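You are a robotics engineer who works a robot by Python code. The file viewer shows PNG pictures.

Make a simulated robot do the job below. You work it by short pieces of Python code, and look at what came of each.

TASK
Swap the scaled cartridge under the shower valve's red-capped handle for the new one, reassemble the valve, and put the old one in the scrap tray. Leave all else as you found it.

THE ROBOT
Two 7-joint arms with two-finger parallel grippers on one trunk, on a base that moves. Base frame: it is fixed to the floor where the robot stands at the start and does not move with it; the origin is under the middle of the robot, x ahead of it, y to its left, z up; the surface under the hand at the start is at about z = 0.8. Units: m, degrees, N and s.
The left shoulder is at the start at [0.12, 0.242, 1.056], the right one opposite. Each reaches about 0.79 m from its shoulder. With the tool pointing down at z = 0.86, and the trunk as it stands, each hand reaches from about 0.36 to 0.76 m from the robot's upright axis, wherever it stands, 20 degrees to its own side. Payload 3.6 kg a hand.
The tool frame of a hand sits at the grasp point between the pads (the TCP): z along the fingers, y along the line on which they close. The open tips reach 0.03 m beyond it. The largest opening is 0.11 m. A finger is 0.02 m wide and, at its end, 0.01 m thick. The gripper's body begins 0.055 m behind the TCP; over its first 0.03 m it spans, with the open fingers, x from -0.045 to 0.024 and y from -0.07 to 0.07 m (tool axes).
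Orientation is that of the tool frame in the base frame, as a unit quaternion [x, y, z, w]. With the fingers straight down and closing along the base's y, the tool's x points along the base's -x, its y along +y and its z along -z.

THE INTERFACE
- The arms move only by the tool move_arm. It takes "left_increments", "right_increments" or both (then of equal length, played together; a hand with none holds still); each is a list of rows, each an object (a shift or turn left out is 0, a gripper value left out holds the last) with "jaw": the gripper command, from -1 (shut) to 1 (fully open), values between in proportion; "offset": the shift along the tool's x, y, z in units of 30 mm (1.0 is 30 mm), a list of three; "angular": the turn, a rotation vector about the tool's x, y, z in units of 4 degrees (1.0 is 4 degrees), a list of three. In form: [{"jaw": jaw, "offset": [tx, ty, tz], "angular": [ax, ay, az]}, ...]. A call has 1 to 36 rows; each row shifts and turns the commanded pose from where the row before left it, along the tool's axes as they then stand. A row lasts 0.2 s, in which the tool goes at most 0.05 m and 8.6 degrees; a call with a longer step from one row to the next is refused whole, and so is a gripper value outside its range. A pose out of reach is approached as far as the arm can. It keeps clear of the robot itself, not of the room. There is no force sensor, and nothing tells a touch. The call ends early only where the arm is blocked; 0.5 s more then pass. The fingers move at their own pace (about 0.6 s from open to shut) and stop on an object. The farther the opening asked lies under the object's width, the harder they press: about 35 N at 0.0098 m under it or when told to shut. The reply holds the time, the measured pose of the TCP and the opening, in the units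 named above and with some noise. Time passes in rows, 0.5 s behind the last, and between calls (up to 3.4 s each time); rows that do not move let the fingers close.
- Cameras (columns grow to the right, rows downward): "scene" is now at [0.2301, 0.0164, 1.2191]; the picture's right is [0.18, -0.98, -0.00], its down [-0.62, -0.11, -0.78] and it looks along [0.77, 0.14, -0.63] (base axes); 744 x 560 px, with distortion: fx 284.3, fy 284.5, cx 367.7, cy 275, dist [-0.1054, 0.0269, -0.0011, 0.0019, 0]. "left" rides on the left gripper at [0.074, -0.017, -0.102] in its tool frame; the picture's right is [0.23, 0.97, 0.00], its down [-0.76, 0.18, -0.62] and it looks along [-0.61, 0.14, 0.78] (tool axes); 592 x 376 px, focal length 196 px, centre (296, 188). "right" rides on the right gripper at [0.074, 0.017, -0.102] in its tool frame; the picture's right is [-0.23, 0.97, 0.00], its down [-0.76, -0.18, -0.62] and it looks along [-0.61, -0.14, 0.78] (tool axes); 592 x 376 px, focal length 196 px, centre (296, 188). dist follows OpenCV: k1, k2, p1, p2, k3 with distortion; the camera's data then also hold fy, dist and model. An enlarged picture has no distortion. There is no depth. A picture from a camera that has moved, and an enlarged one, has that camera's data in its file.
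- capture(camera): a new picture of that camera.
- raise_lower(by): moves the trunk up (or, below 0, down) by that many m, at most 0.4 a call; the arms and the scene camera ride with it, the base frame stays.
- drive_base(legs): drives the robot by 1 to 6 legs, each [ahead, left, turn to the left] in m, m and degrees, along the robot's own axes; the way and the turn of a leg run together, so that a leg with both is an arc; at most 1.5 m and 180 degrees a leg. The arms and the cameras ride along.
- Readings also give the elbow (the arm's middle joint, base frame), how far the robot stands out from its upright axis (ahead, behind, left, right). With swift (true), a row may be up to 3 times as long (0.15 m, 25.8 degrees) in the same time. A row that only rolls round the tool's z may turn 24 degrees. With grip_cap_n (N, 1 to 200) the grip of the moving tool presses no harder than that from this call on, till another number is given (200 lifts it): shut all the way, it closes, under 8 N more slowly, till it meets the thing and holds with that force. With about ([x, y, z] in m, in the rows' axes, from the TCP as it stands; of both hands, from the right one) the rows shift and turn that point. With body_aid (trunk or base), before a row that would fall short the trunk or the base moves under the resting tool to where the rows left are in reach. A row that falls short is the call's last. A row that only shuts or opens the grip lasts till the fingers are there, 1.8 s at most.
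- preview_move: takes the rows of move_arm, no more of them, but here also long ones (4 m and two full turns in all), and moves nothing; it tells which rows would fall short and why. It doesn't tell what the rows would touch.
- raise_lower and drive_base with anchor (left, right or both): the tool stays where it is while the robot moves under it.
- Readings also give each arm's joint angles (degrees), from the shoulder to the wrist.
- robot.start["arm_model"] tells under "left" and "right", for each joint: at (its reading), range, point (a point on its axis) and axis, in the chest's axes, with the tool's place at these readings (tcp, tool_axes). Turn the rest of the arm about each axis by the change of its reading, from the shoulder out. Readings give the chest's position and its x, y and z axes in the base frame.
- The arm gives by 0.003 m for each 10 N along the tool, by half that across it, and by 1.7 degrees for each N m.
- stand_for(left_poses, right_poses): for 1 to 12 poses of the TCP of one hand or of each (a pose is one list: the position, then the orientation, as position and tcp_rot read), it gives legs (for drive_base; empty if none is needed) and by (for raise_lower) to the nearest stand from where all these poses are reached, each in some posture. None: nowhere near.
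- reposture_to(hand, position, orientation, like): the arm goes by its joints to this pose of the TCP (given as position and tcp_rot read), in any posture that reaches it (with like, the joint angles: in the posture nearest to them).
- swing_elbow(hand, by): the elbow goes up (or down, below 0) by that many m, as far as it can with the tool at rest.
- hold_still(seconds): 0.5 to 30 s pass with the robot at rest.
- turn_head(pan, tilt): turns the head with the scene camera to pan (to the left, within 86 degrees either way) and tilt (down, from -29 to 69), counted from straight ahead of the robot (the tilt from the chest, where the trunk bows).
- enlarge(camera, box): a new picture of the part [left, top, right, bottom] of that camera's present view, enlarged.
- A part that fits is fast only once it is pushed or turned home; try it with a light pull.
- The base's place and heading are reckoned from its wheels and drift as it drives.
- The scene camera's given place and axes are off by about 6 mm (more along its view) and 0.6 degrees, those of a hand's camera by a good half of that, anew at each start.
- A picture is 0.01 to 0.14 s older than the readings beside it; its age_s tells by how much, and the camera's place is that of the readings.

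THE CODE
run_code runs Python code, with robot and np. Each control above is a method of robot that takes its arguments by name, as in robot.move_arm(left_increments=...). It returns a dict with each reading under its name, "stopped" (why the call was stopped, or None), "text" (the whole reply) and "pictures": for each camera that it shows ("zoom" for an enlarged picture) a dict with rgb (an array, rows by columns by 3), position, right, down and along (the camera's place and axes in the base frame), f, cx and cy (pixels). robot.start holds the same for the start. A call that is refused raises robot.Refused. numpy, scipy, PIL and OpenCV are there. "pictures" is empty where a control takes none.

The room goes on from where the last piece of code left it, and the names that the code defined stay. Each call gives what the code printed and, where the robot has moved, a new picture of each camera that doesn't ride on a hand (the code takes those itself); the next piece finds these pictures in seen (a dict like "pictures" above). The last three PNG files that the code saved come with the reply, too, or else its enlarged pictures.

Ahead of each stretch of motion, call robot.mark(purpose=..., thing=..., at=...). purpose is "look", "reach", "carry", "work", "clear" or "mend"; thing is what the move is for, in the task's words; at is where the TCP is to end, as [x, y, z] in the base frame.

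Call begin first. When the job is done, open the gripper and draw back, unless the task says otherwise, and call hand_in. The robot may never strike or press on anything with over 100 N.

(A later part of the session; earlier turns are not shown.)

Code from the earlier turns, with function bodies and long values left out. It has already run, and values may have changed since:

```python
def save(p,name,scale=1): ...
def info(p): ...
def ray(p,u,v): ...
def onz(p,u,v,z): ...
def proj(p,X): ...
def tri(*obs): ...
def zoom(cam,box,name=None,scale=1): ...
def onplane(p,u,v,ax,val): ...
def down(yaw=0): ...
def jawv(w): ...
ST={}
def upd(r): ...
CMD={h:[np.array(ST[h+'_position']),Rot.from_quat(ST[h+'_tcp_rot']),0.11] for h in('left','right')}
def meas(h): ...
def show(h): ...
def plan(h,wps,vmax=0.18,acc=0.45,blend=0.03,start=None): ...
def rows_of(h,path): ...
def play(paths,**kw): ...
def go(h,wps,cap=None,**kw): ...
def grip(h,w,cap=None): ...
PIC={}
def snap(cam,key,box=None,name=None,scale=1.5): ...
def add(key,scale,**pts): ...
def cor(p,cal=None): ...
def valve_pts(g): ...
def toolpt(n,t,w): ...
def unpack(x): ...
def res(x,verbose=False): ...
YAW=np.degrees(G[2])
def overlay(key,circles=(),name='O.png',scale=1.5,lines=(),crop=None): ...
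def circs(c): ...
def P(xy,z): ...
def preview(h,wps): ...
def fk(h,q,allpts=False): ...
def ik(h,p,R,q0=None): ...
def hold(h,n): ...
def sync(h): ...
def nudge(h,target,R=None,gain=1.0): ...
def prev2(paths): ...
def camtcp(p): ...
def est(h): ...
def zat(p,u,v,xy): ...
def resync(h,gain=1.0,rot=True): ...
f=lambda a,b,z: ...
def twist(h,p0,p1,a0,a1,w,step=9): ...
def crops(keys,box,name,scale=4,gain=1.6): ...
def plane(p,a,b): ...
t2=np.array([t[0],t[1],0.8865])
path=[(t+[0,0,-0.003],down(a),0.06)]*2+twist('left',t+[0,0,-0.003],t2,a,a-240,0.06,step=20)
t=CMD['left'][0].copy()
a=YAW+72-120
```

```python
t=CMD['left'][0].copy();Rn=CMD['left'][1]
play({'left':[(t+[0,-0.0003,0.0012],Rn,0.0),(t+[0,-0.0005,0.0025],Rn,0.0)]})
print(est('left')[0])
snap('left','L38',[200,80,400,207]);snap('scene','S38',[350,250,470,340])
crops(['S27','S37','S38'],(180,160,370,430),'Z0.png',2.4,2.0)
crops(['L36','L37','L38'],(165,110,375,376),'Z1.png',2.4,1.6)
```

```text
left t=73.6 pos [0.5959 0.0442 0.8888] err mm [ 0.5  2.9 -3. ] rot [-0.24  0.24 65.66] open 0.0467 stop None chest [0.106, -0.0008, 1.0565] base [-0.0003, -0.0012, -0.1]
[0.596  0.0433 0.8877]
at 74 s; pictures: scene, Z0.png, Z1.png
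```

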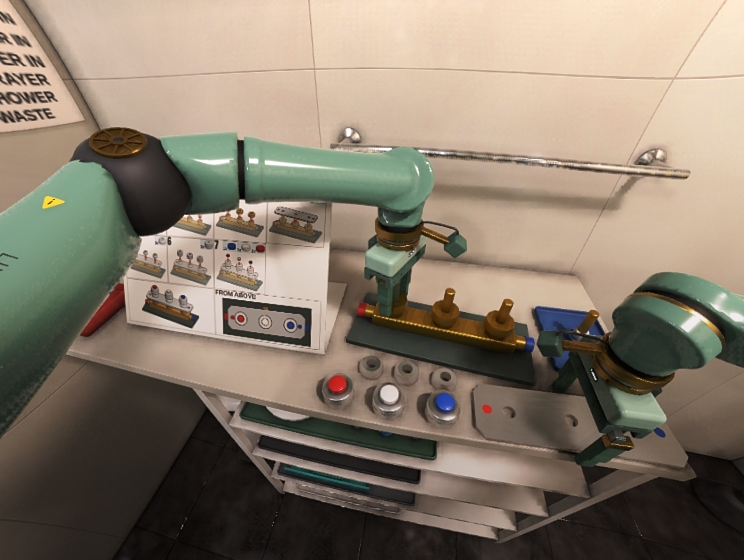

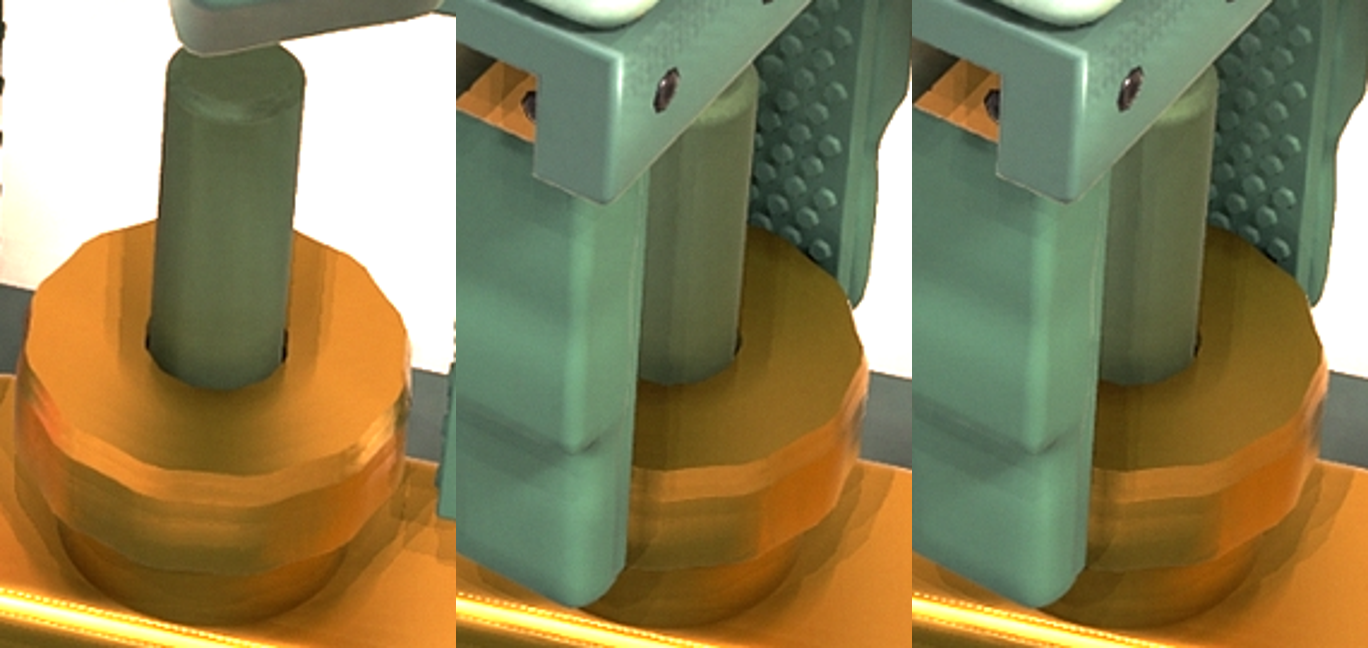

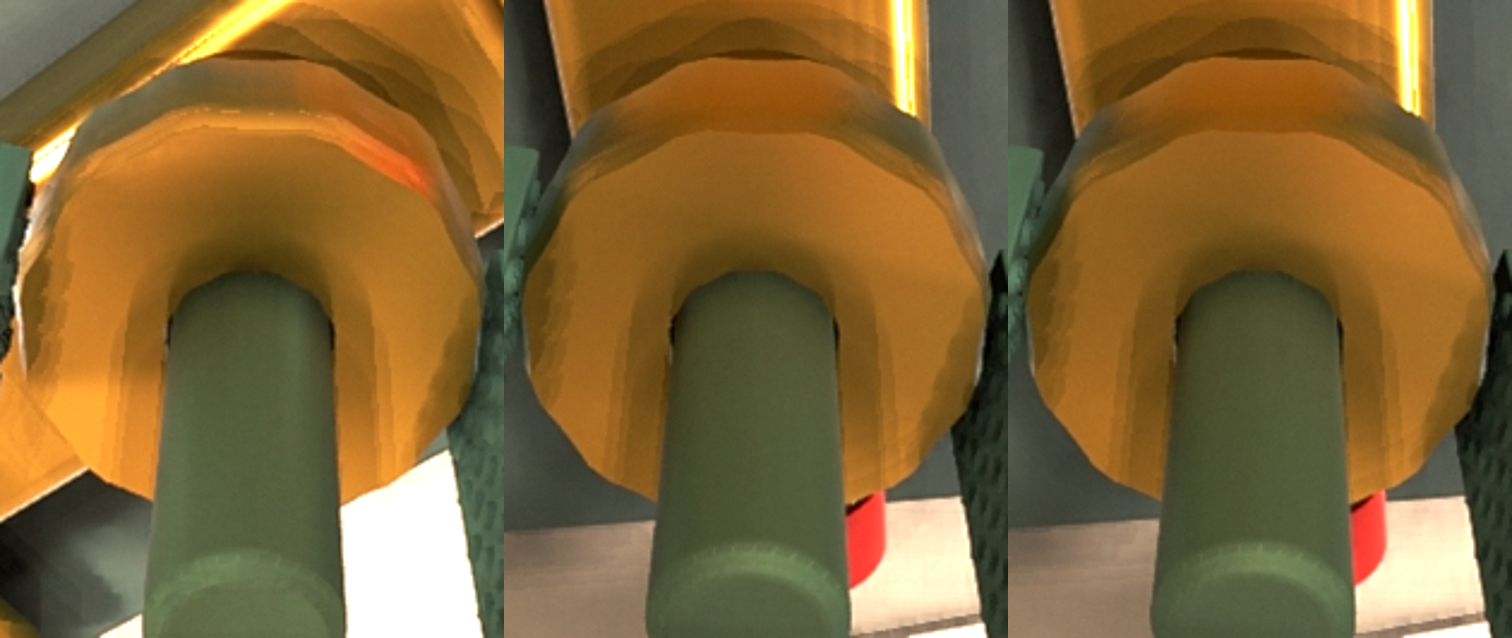

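```python
t=CMD['left'][0].copy();a=YAW+72
t1=np.array([0.5954,0.0418,0.888]);t2=np.array([0.5954,0.0422,0.8868])
path=[(t1,down(a),0.06)]*2+twist('left',t1,t2,a,a-300,0.06,step=22)
if prev2({'left':path}):
    play({'left':path})
    print(est('left')[0],ST['left_joint angles'],ST['left_elbow'])
    snap('left','L39',[200,80,400,207],'Z1.png',2)
    snap('scene','S39',[350,250,470,340],'Z2.png')
```

```text
17 every row is in reach
left t=77.6 pos [0.5951 0.0432 0.8887] err mm [-0.3  1.   1.9] rot [ -0.28  -0.14 125.49] open 0.06 stop None chest [0.1038, 0.0002, 1.0559] base [-0.0003, -0.0012, -0.1]
[0.5951 0.0434 0.8884] [92.6, 8.7, -61.9, 74.9, 124.0, -142.3, -120.1] [0.4274, 0.263, 0.9886]
at 78 s; pictures: scene, Z1.png, Z2.png
```

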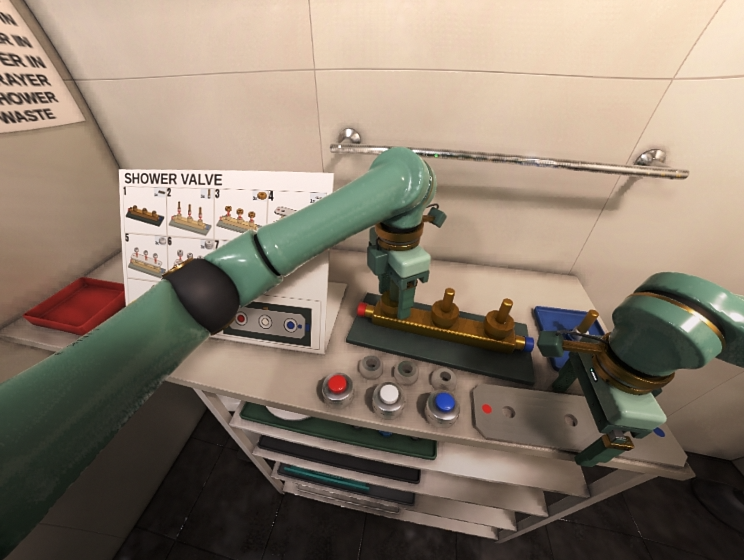

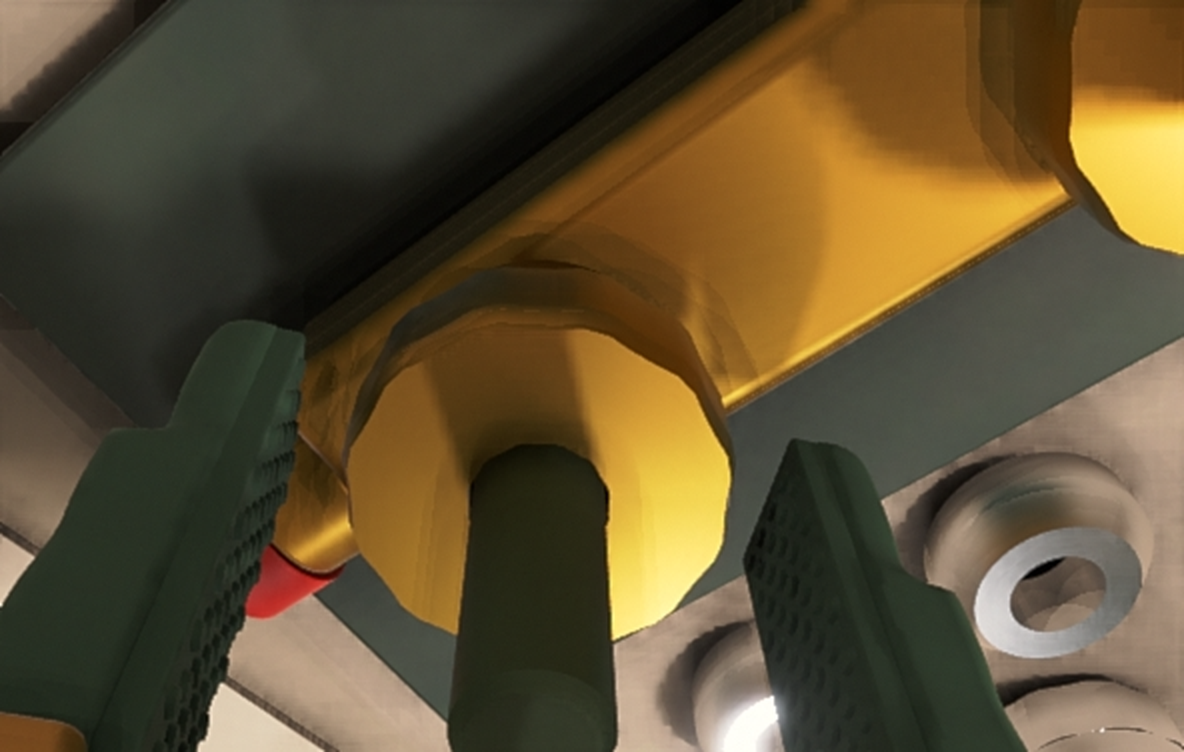

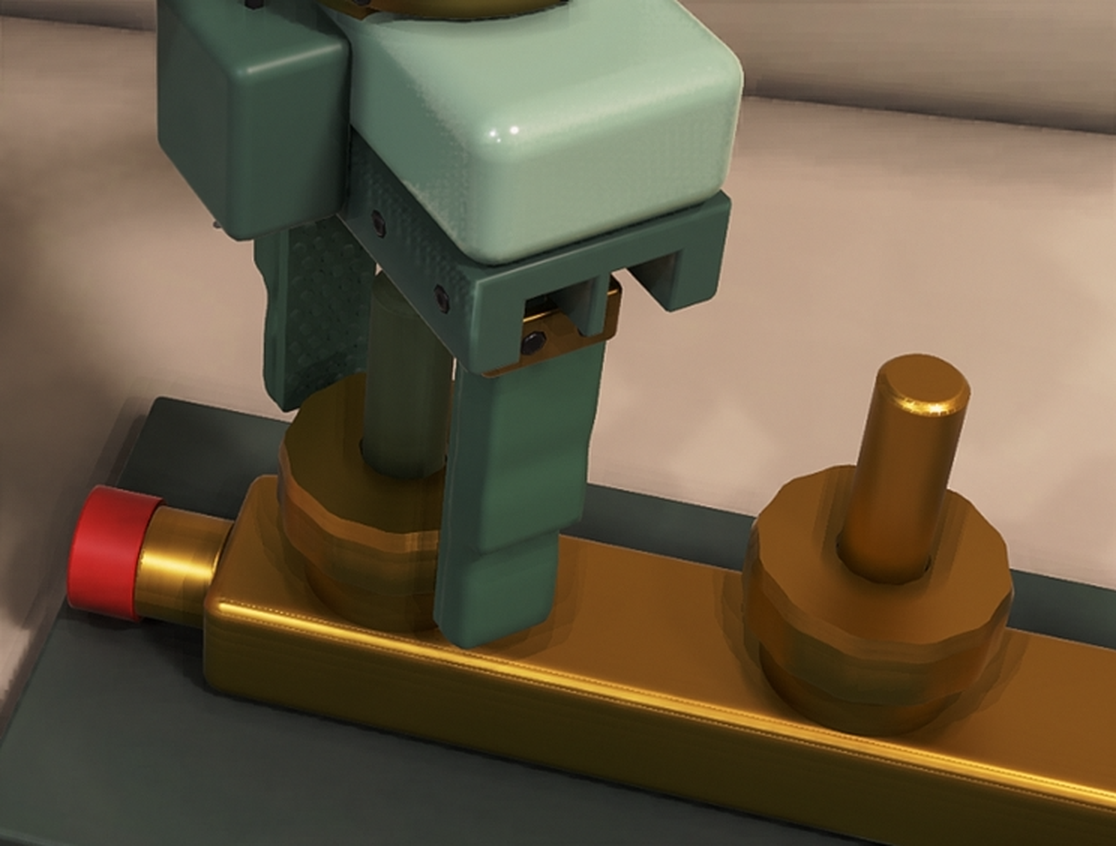

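```python
a=YAW+72-300;t=CMD['left'][0].copy()
grip('left',0.0,cap=30)
print(est('left')[0]);snap('left','L40',[200,80,400,207]);snap('scene','S40',[350,250,470,340])
play({'left':twist('left',t+[0,0,0.002],t+[0,0,0.004],a,a+150,0.0,step=14)})
print(est('left')[0],ST['left_joint angles'])
snap('left','L41',[200,80,400,207]);snap('scene','S41',[350,250,470,340])
crops(['S27','S40','S41'],(180,160,370,430),'Z0.png',2.4,2.0)
crops(['L38','L40','L41'],(165,110,375,376),'Z1.png',2.4,1.6)
```

```text
left t=78.4 pos [0.5954 0.0431 0.889 ] err mm [0.  0.9 2.2] rot [ -0.14  -0.28 125.33] open 0.0468 stop None chest [0.104, 0.0003, 1.0559] base [-0.0003, -0.0012, -0.1]
[0.5951 0.0435 0.8884]
left t=81.2 pos [0.5963 0.0423 0.8902] err mm [ 0.9  0.1 -0.6] rot [  0.    -0.13 -84.25] open 0.0469 stop None chest [0.1051, -0.0001, 1.0571] base [-0.0003, -0.0012, -0.1]
[0.5966 0.0415 0.8892] [111.8, 12.8, -92.6, 74.5, 130.2, -109.1, 12.4]
at 81 s; pictures: scene, Z0.png, Z1.png
```

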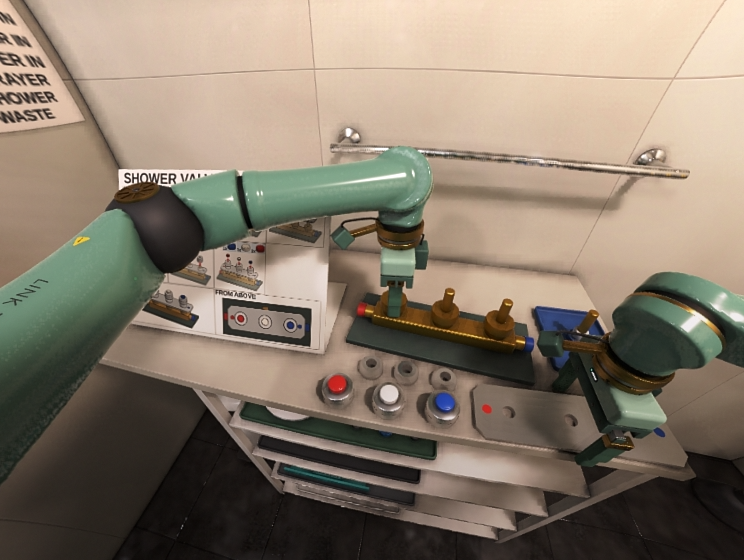

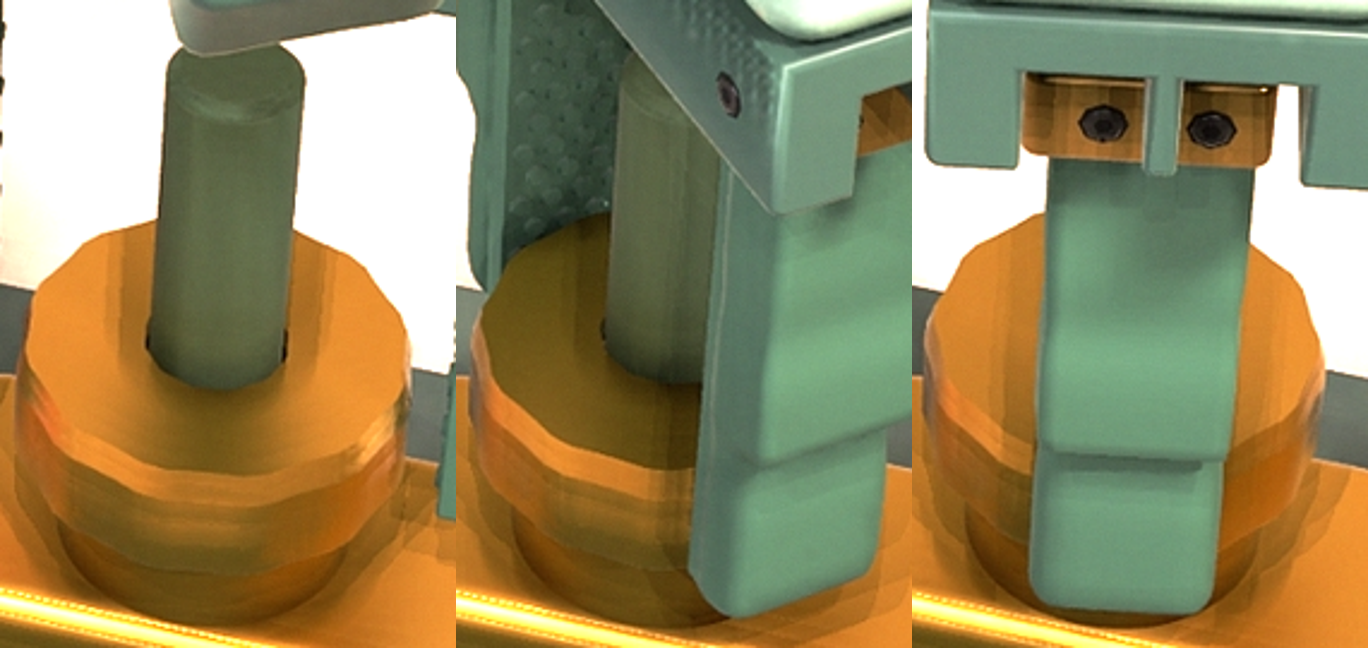

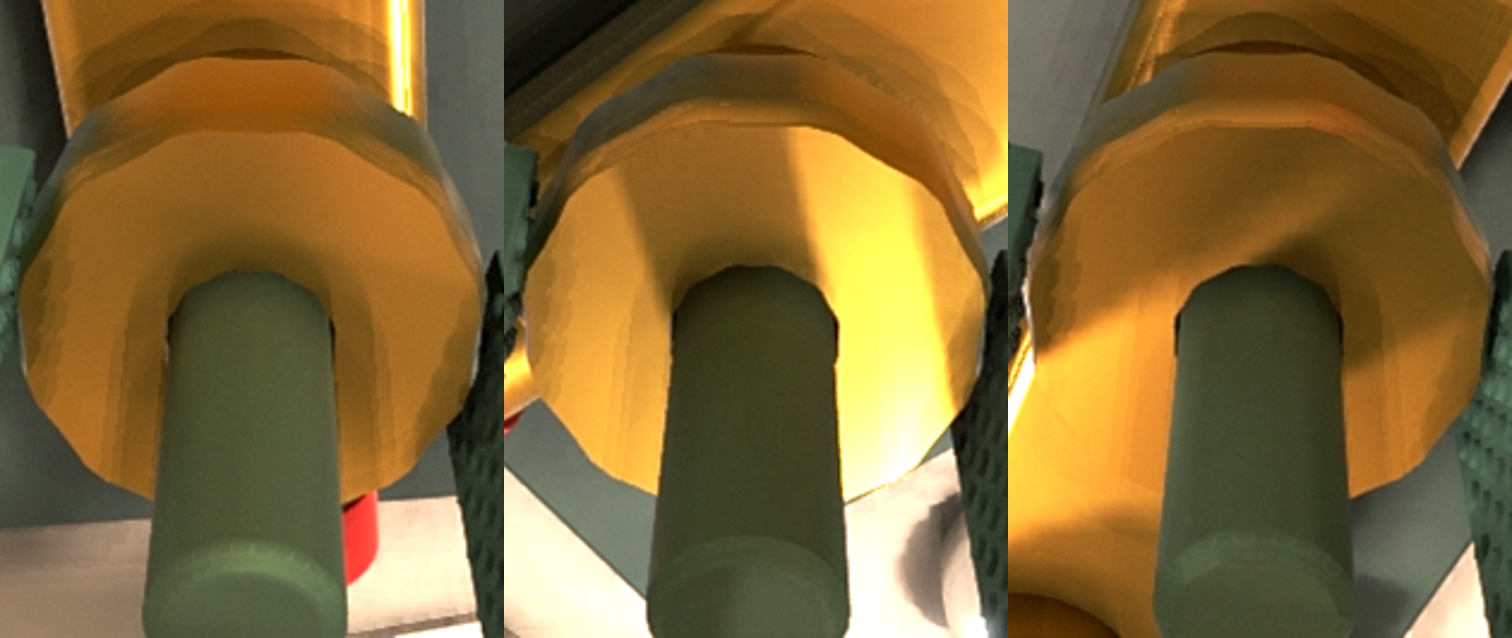

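```python
a=YAW+72-150;t=CMD['left'][0].copy()
play({'left':twist('left',t,t+[0,0,0.0012],a,a+150,0.0,step=14)})
print(est('left')[0],ST['left_joint angles'])
snap('left','L42',[200,80,400,207]);snap('scene','S42',[350,250,470,340])
crops(['S27','S38','S42'],(180,160,370,430),'Z0.png',2.4,2.0)
crops(['L40','L41','L42'],(165,110,375,376),'Z1.png',2.4,1.6)
```

```text
left t=84.0 pos [0.596  0.043  0.8911] err mm [ 0.6  0.8 -0.9] rot [-0.12 -0.24 65.92] open 0.0464 stop None chest [0.1085, -0.0008, 1.0521] base [-0.0003, -0.0012, -0.1]
[0.5957 0.0432 0.892 ] [131.1, 7.8, -121.3, 75.4, 145.9, -85.0, 146.6]
at 84 s; pictures: scene, Z0.png, Z1.png
```

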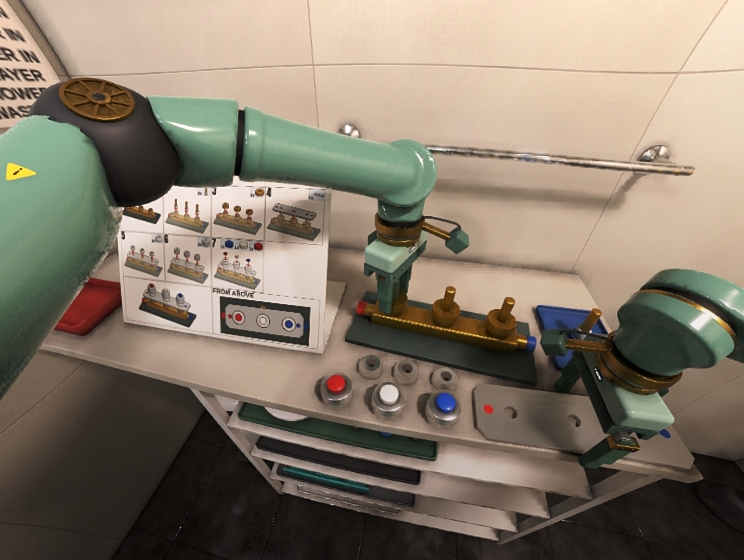

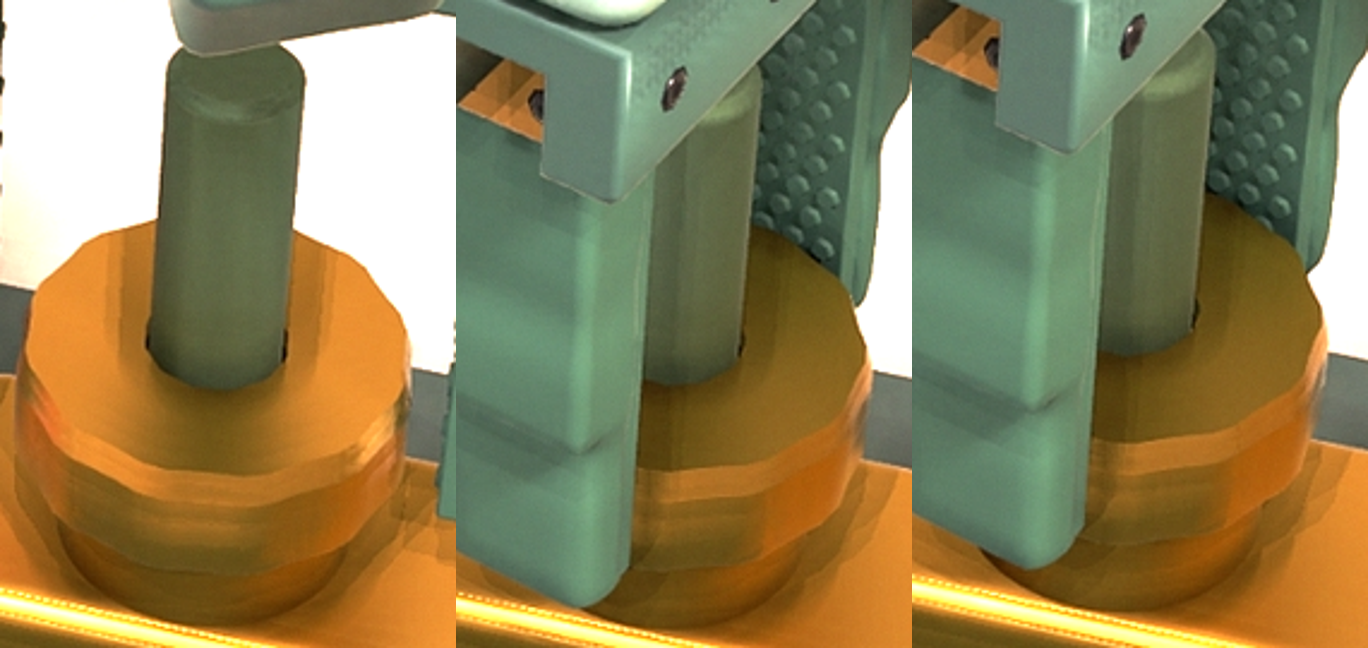

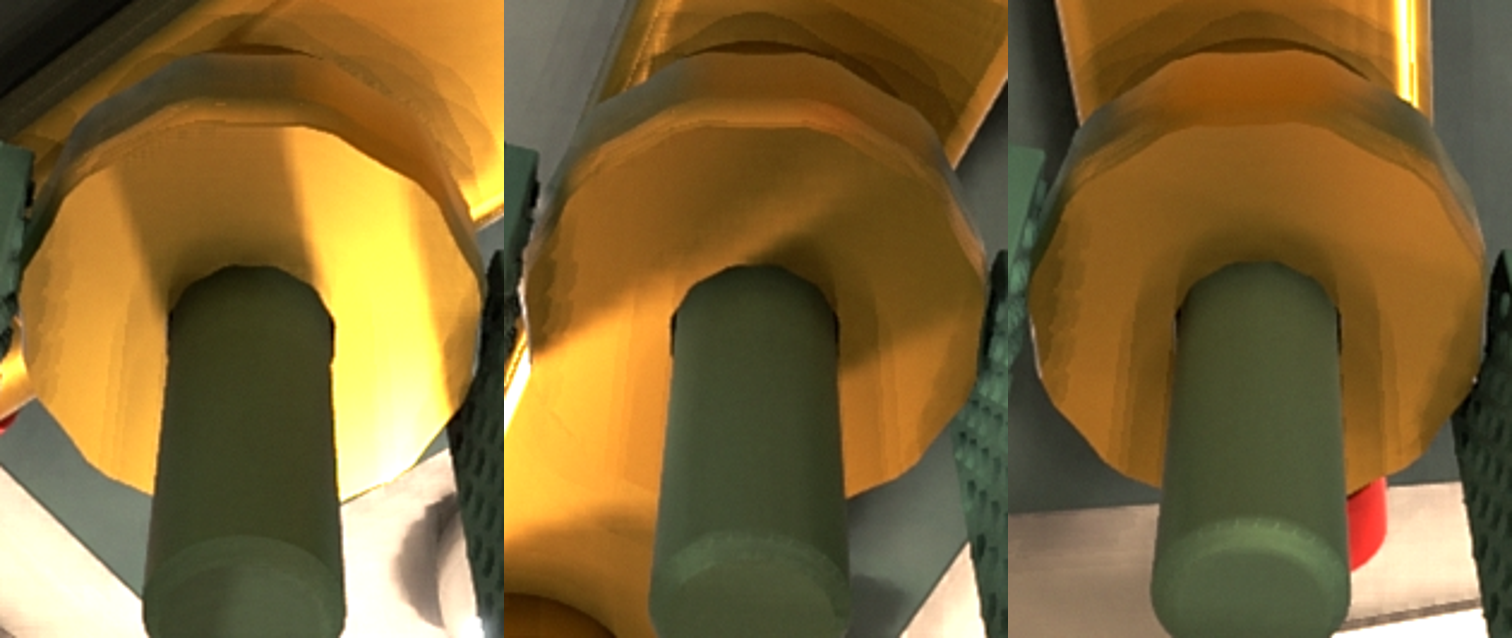

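```python
t=CMD['left'][0].copy();Rn=CMD['left'][1]
play({'left':[(t+[0,-0.0002,0.0012],Rn,0.0),(t+[0,-0.0003,0.0025],Rn,0.0)]})
print(est('left')[0])
snap('left','L43',[200,80,400,207]);snap('scene','S43',[350,250,470,340])
crops(['S38','S42','S43'],(180,160,370,430),'Z0.png',2.4,2.0)
crops(['L41','L42','L43'],(165,110,375,376),'Z1.png',2.4,1.6)
```

```text
left t=84.4 pos [0.596  0.043  0.8913] err mm [ 0.6  1.1 -3.2] rot [ 0.12 -0.24 65.92] open 0.0464 stop None chest [0.1088, -0.0005, 1.052] base [-0.0003, -0.0012, -0.1]
[0.5958 0.0433 0.8922]
at 84 s; pictures: scene, Z0.png, Z1.png
```

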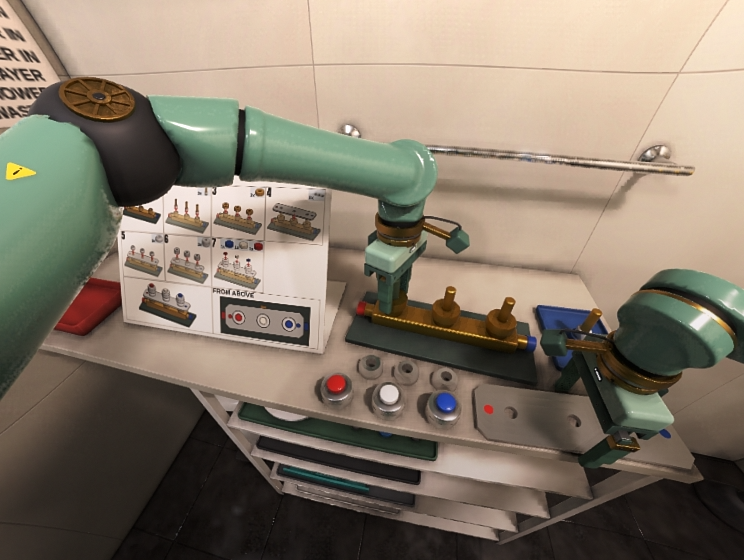

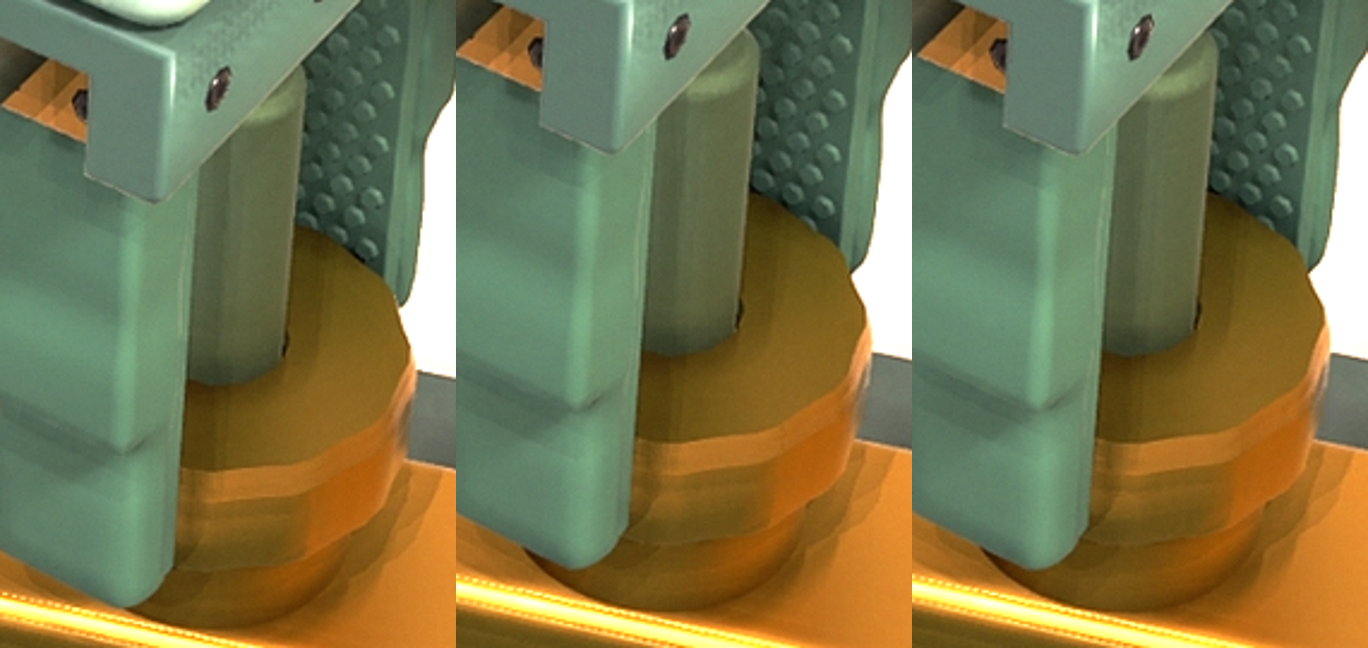

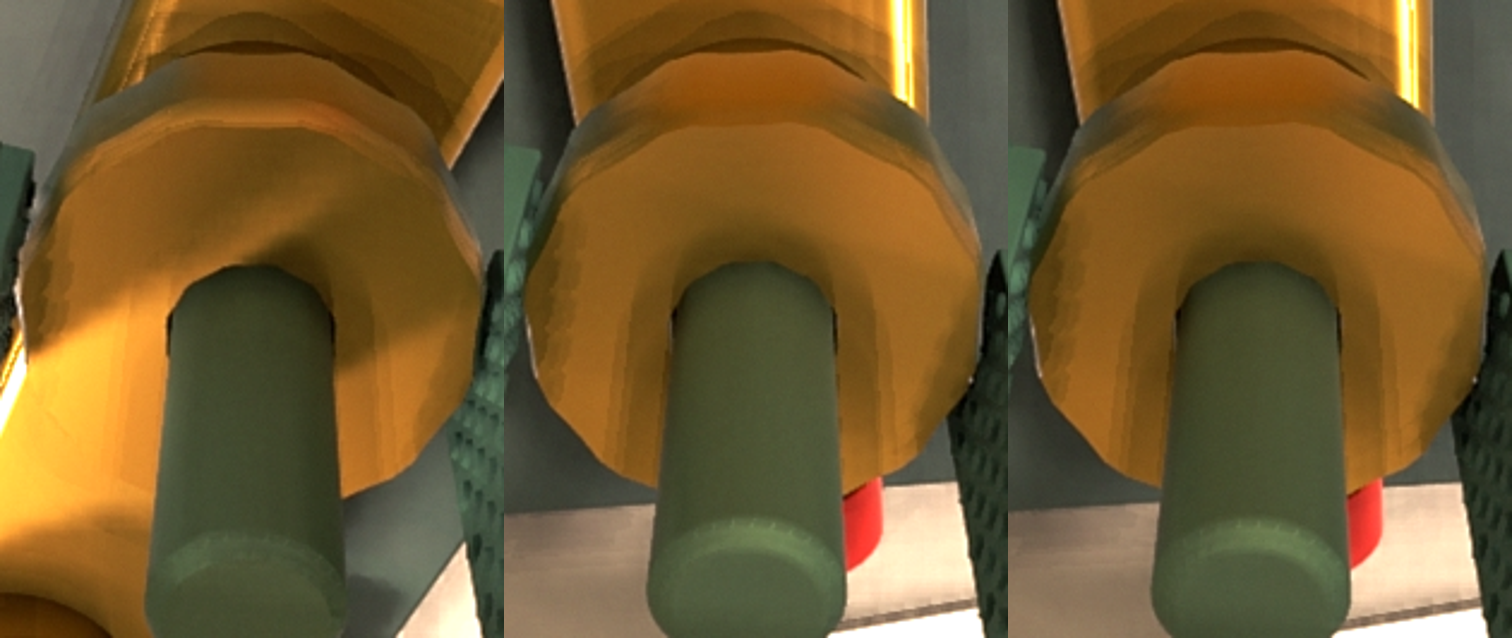

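```python
a=YAW+72
t1=np.array([0.5954,0.0418,0.8905]);t2=np.array([0.5955,0.0420,0.8885])
path=[(t1,down(a),0.06)]*2+twist('left',t1,t2,a,a-300,0.06,step=22)
play({'left':path})
print(est('left')[0],ST['left_joint angles'],ST['left_elbow'])
snap('left','L44',[200,80,400,207],'Z1.png',2)
snap('scene','S44',[350,250,470,340])
```

```text
left t=88.3 pos [0.5952 0.0421 0.8902] err mm [-0.3  0.1  1.7] rot [ -0.    -0.28 125.33] open 0.0608 stop None chest [0.1068, -0.0002, 1.0492] base [-0.0003, -0.0012, -0.1]
[0.5948 0.0418 0.8911] [95.1, 9.1, -63.3, 75.3, 126.7, -142.6, -118.8] [0.4368, 0.2623, 0.9939]
at 88 s; pictures: scene, Z1.png
```

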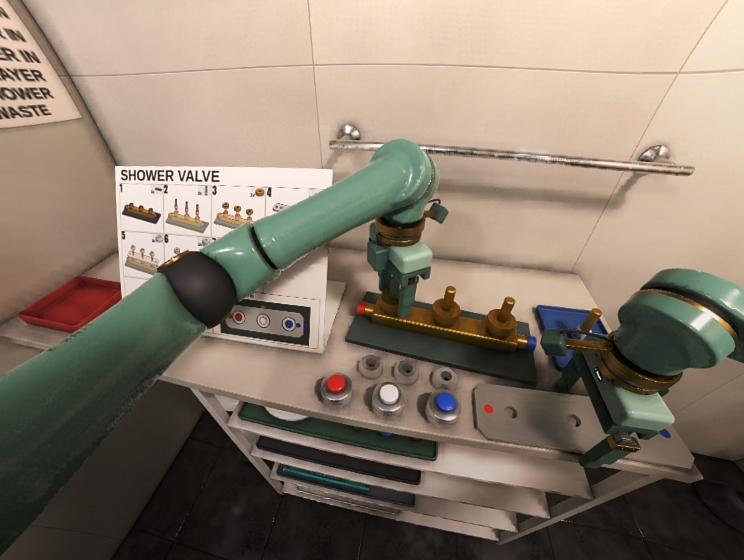

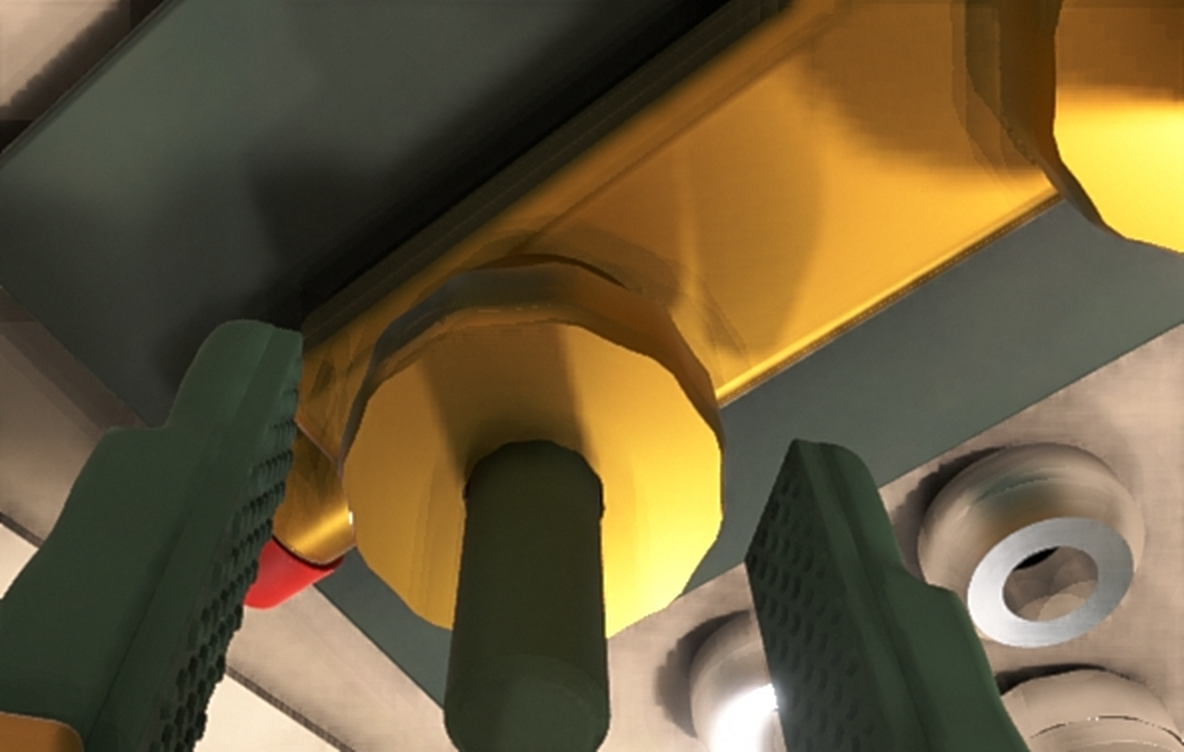

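```python
def nutphase(key,pts,z):
    p=cor(PIC[key]);X=np.array([onz(p,u/2,v/2,z)[:2] for u,v in pts])
    A=np.c_[2*X,np.ones(len(X))];s=np.linalg.lstsq(A,(X**2).sum(1),rcond=None)[0];c=s[:2];r=np.sqrt(s[2]+c@c)
    ang=np.degrees(np.arctan2(*(X-c).T[::-1]));print(key,c,round(r,4),np.round(np.sort(ang%360),1),np.round(ang%30,1))
nutphase('L44',[(721,513),(683,590),(652,360),(567,322),(478,323),(402,358),(716,432)],0.874)
nutphase('L39',[(722,540),(678,605),(668,375),(585,328),(495,323),(415,350),(727,455)],0.8722)
crops(['L39','L44'],(165,110,375,376),'Z0.png',3.4,1.3)
crops(['L41','L42'],(165,110,375,376),'Z1.png',3.4,1.8)
```

```text
L44 [0.5952 0.0427] 0.0231 [194.2 224.7 252.2 281.7 307.7 331.6 355.2] [14.7 14.2 11.7  7.7  1.6 25.2 12.2]
L39 [0.5959 0.0442] 0.0234 [190.5 217.5 246.1 276.8 303.3 327.  349.9] [ 7.5 10.5  6.8  3.3 27.  19.9  6.1]
at 88 s; pictures: Z0.png, Z1.png
```

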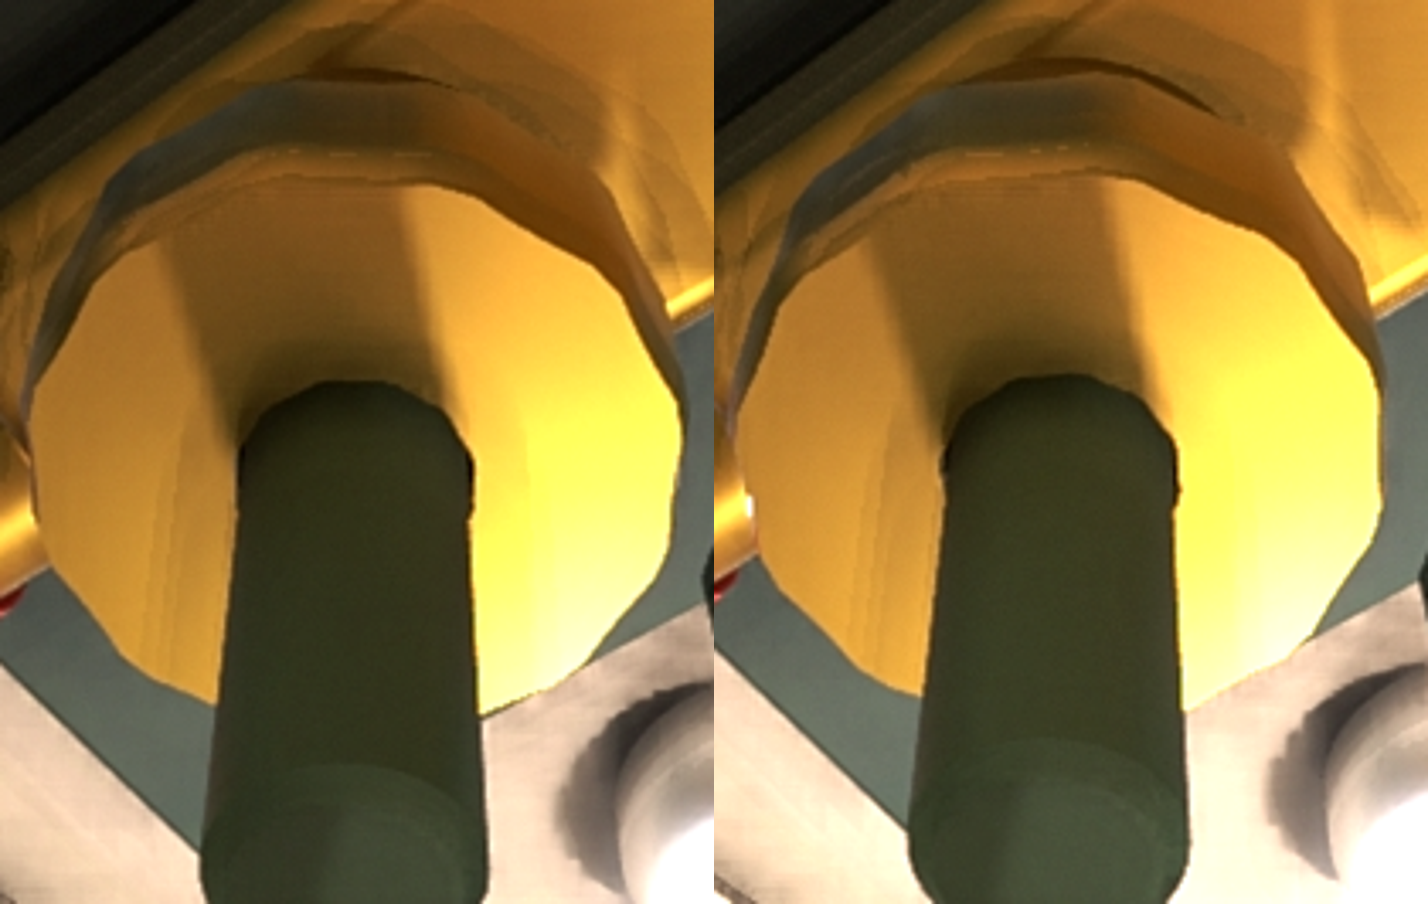

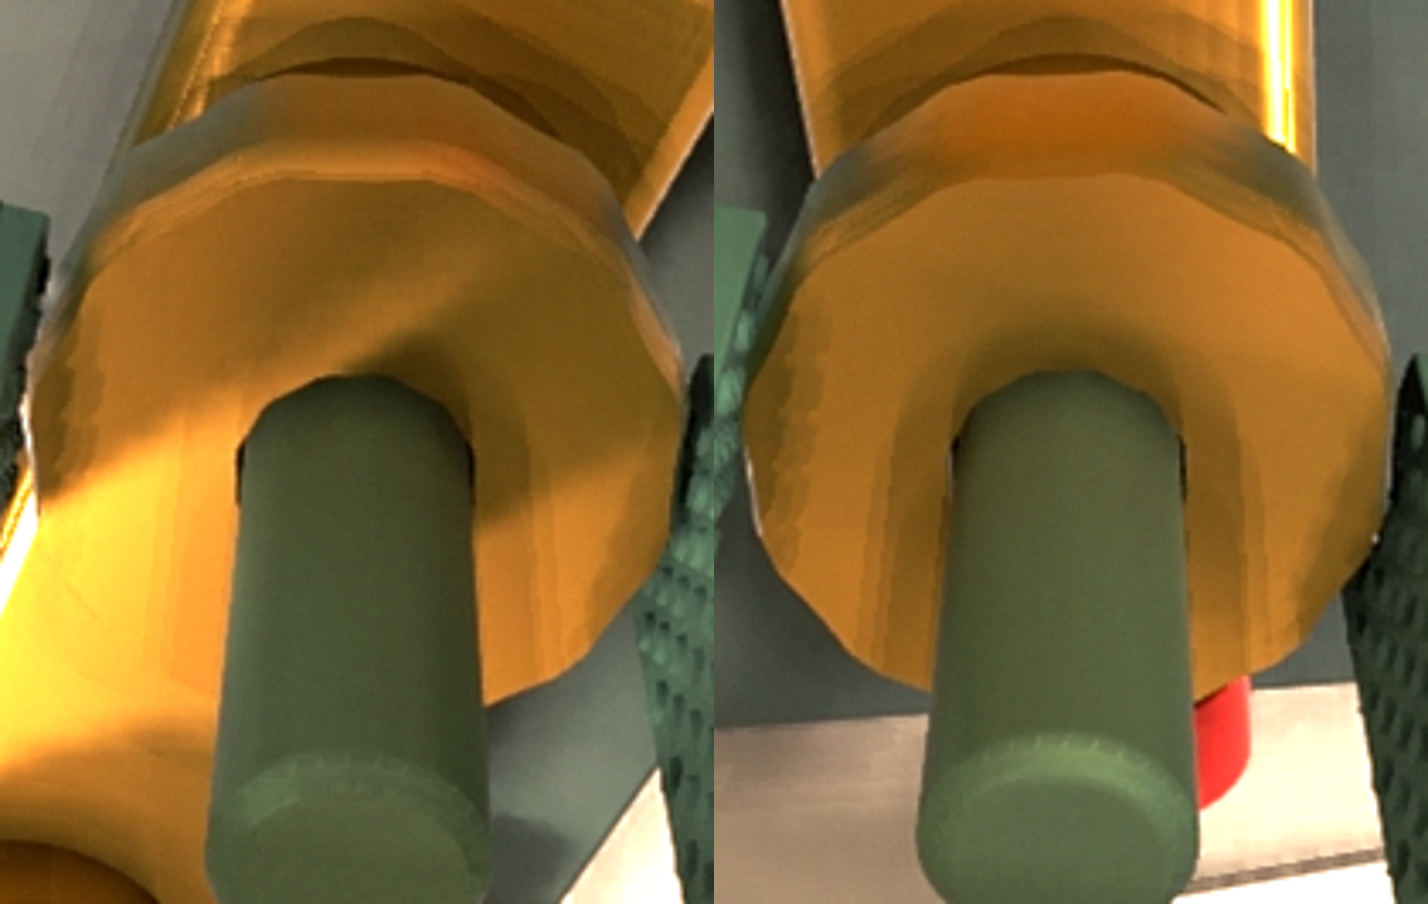

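```python
a=YAW+72-300;t=CMD['left'][0]+[0.0006,0.0005,-0.0005]
play({'left':[(t,down(a),0.06),(t,down(a),0.0)]},grip_cap_n=30)
print(est('left')[0]);snap('left','L45',[200,80,400,207]);snap('scene','S45',[350,250,470,340])
play({'left':twist('left',t+[0,0,0.002],t+[-0.0004,0,0.0045],a,a+150,0.0,step=14)})
print(est('left')[0],ST['left_joint angles'])
snap('left','L46',[200,80,400,207]);snap('scene','S46',[350,250,470,340])
crops(['S41','S45','S46'],(180,160,370,430),'Z0.png',2.4,2.0)
crops(['L43','L45','L46'],(165,110,375,376),'Z1.png',2.4,1.6)
```

```text
left t=89.3 pos [0.5965 0.0442 0.8899] err mm [0.4 1.7 1.9] rot [ -0.    -0.14 125.49] open 0.0462 stop None chest [0.1071, -0.0002, 1.0491] base [-0.0003, -0.0012, -0.1]
[0.5963 0.0438 0.8904]
left t=92.1 pos [0.5963 0.0426 0.8905] err mm [ 0.6  0.1 -2. ] rot [ -0.13   0.   -84.49] open 0.046 stop None chest [0.1075, -0.0006, 1.0499] base [-0.0003, -0.0012, -0.1]
[0.5964 0.0417 0.8904] [114.5, 12.9, -94.2, 75.1, 132.2, -108.4, 12.1]
at 92 s; pictures: scene, Z0.png, Z1.png
```

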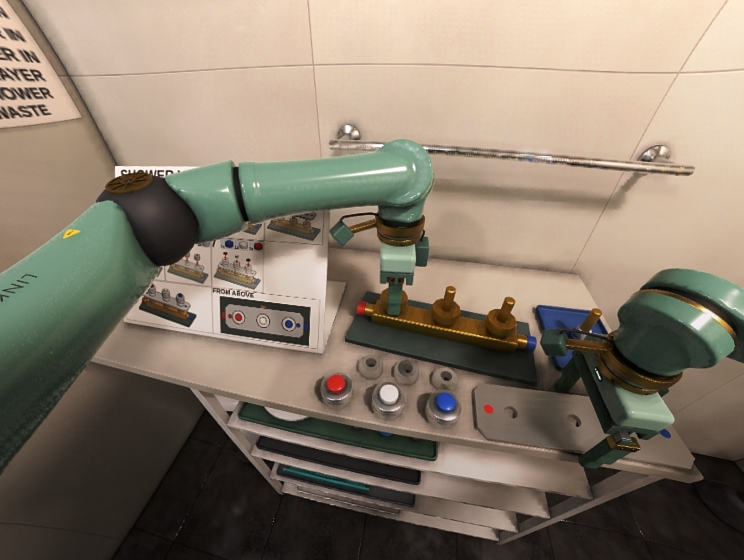

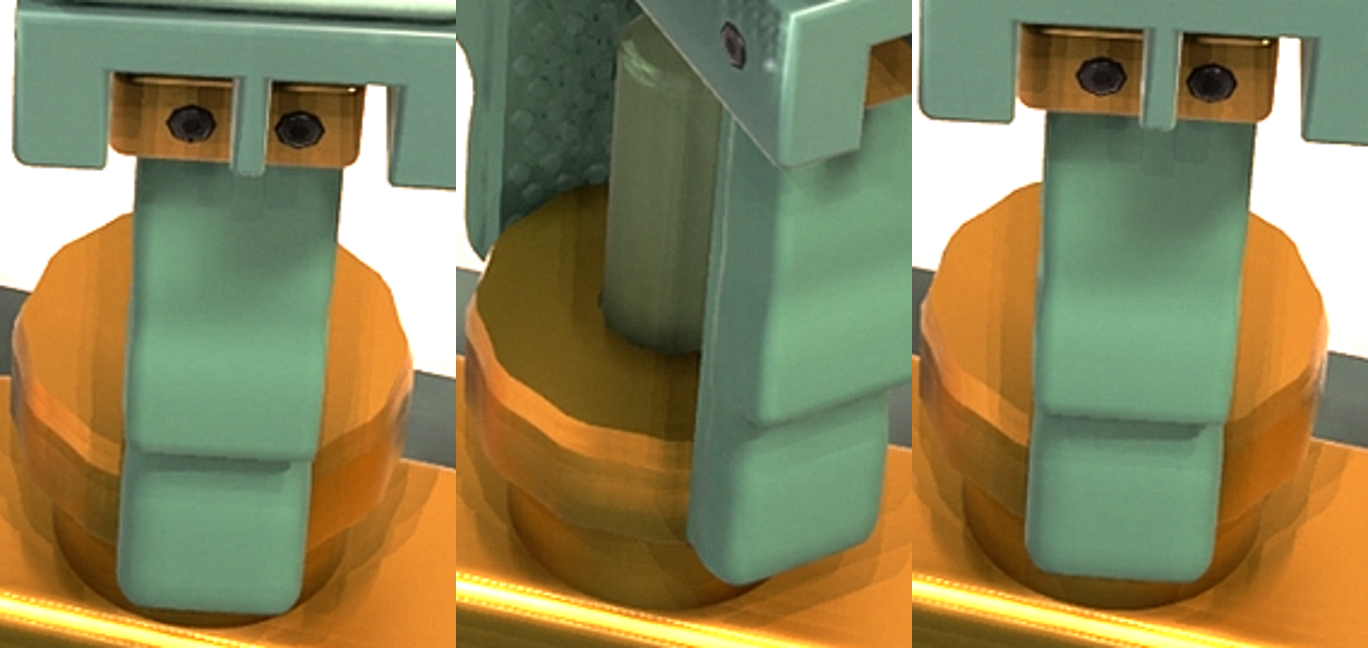

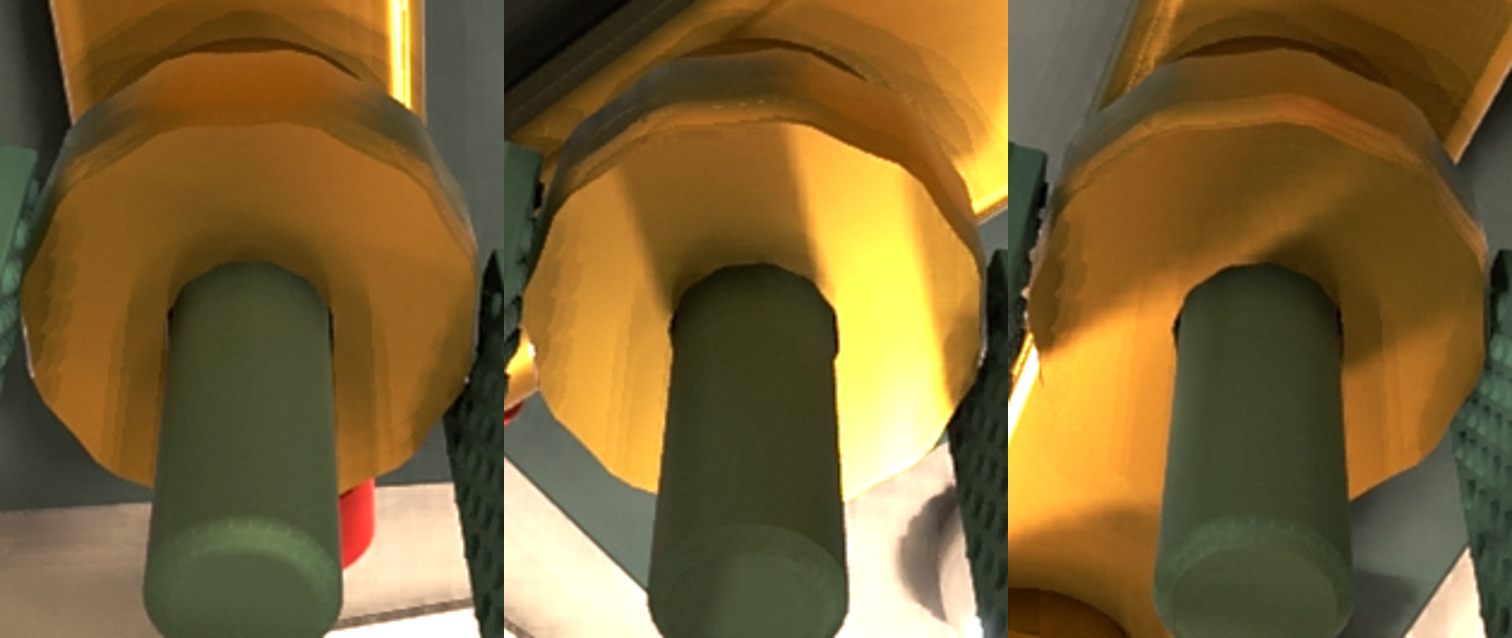

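```python
a=YAW+72-150;t=CMD['left'][0].copy()
play({'left':twist('left',t,t+[0,0,0.001],a,a+150,0.0,step=14)})
print(est('left')[0],ST['left_joint angles'])
snap('left','L47',[200,80,400,207]);snap('scene','S47',[350,250,470,340])
crops(['S38','S43','S47'],(180,160,370,430),'Z0.png',2.4,2.0)
crops(['L45','L46','L47'],(165,110,375,376),'Z1.png',2.4,1.6)
```

```text
left t=94.8 pos [0.5964 0.0442 0.8919] err mm [ 0.7  1.7 -1.6] rot [-0.12 -0.12 65.92] open 0.046 stop None chest [0.1069, -0.0001, 1.0515] base [-0.0003, -0.0012, -0.1]
[0.5966 0.0439 0.8917] [129.9, 8.2, -120.1, 75.1, 145.1, -85.9, 146.9]
at 95 s; pictures: scene, Z0.png, Z1.png
```

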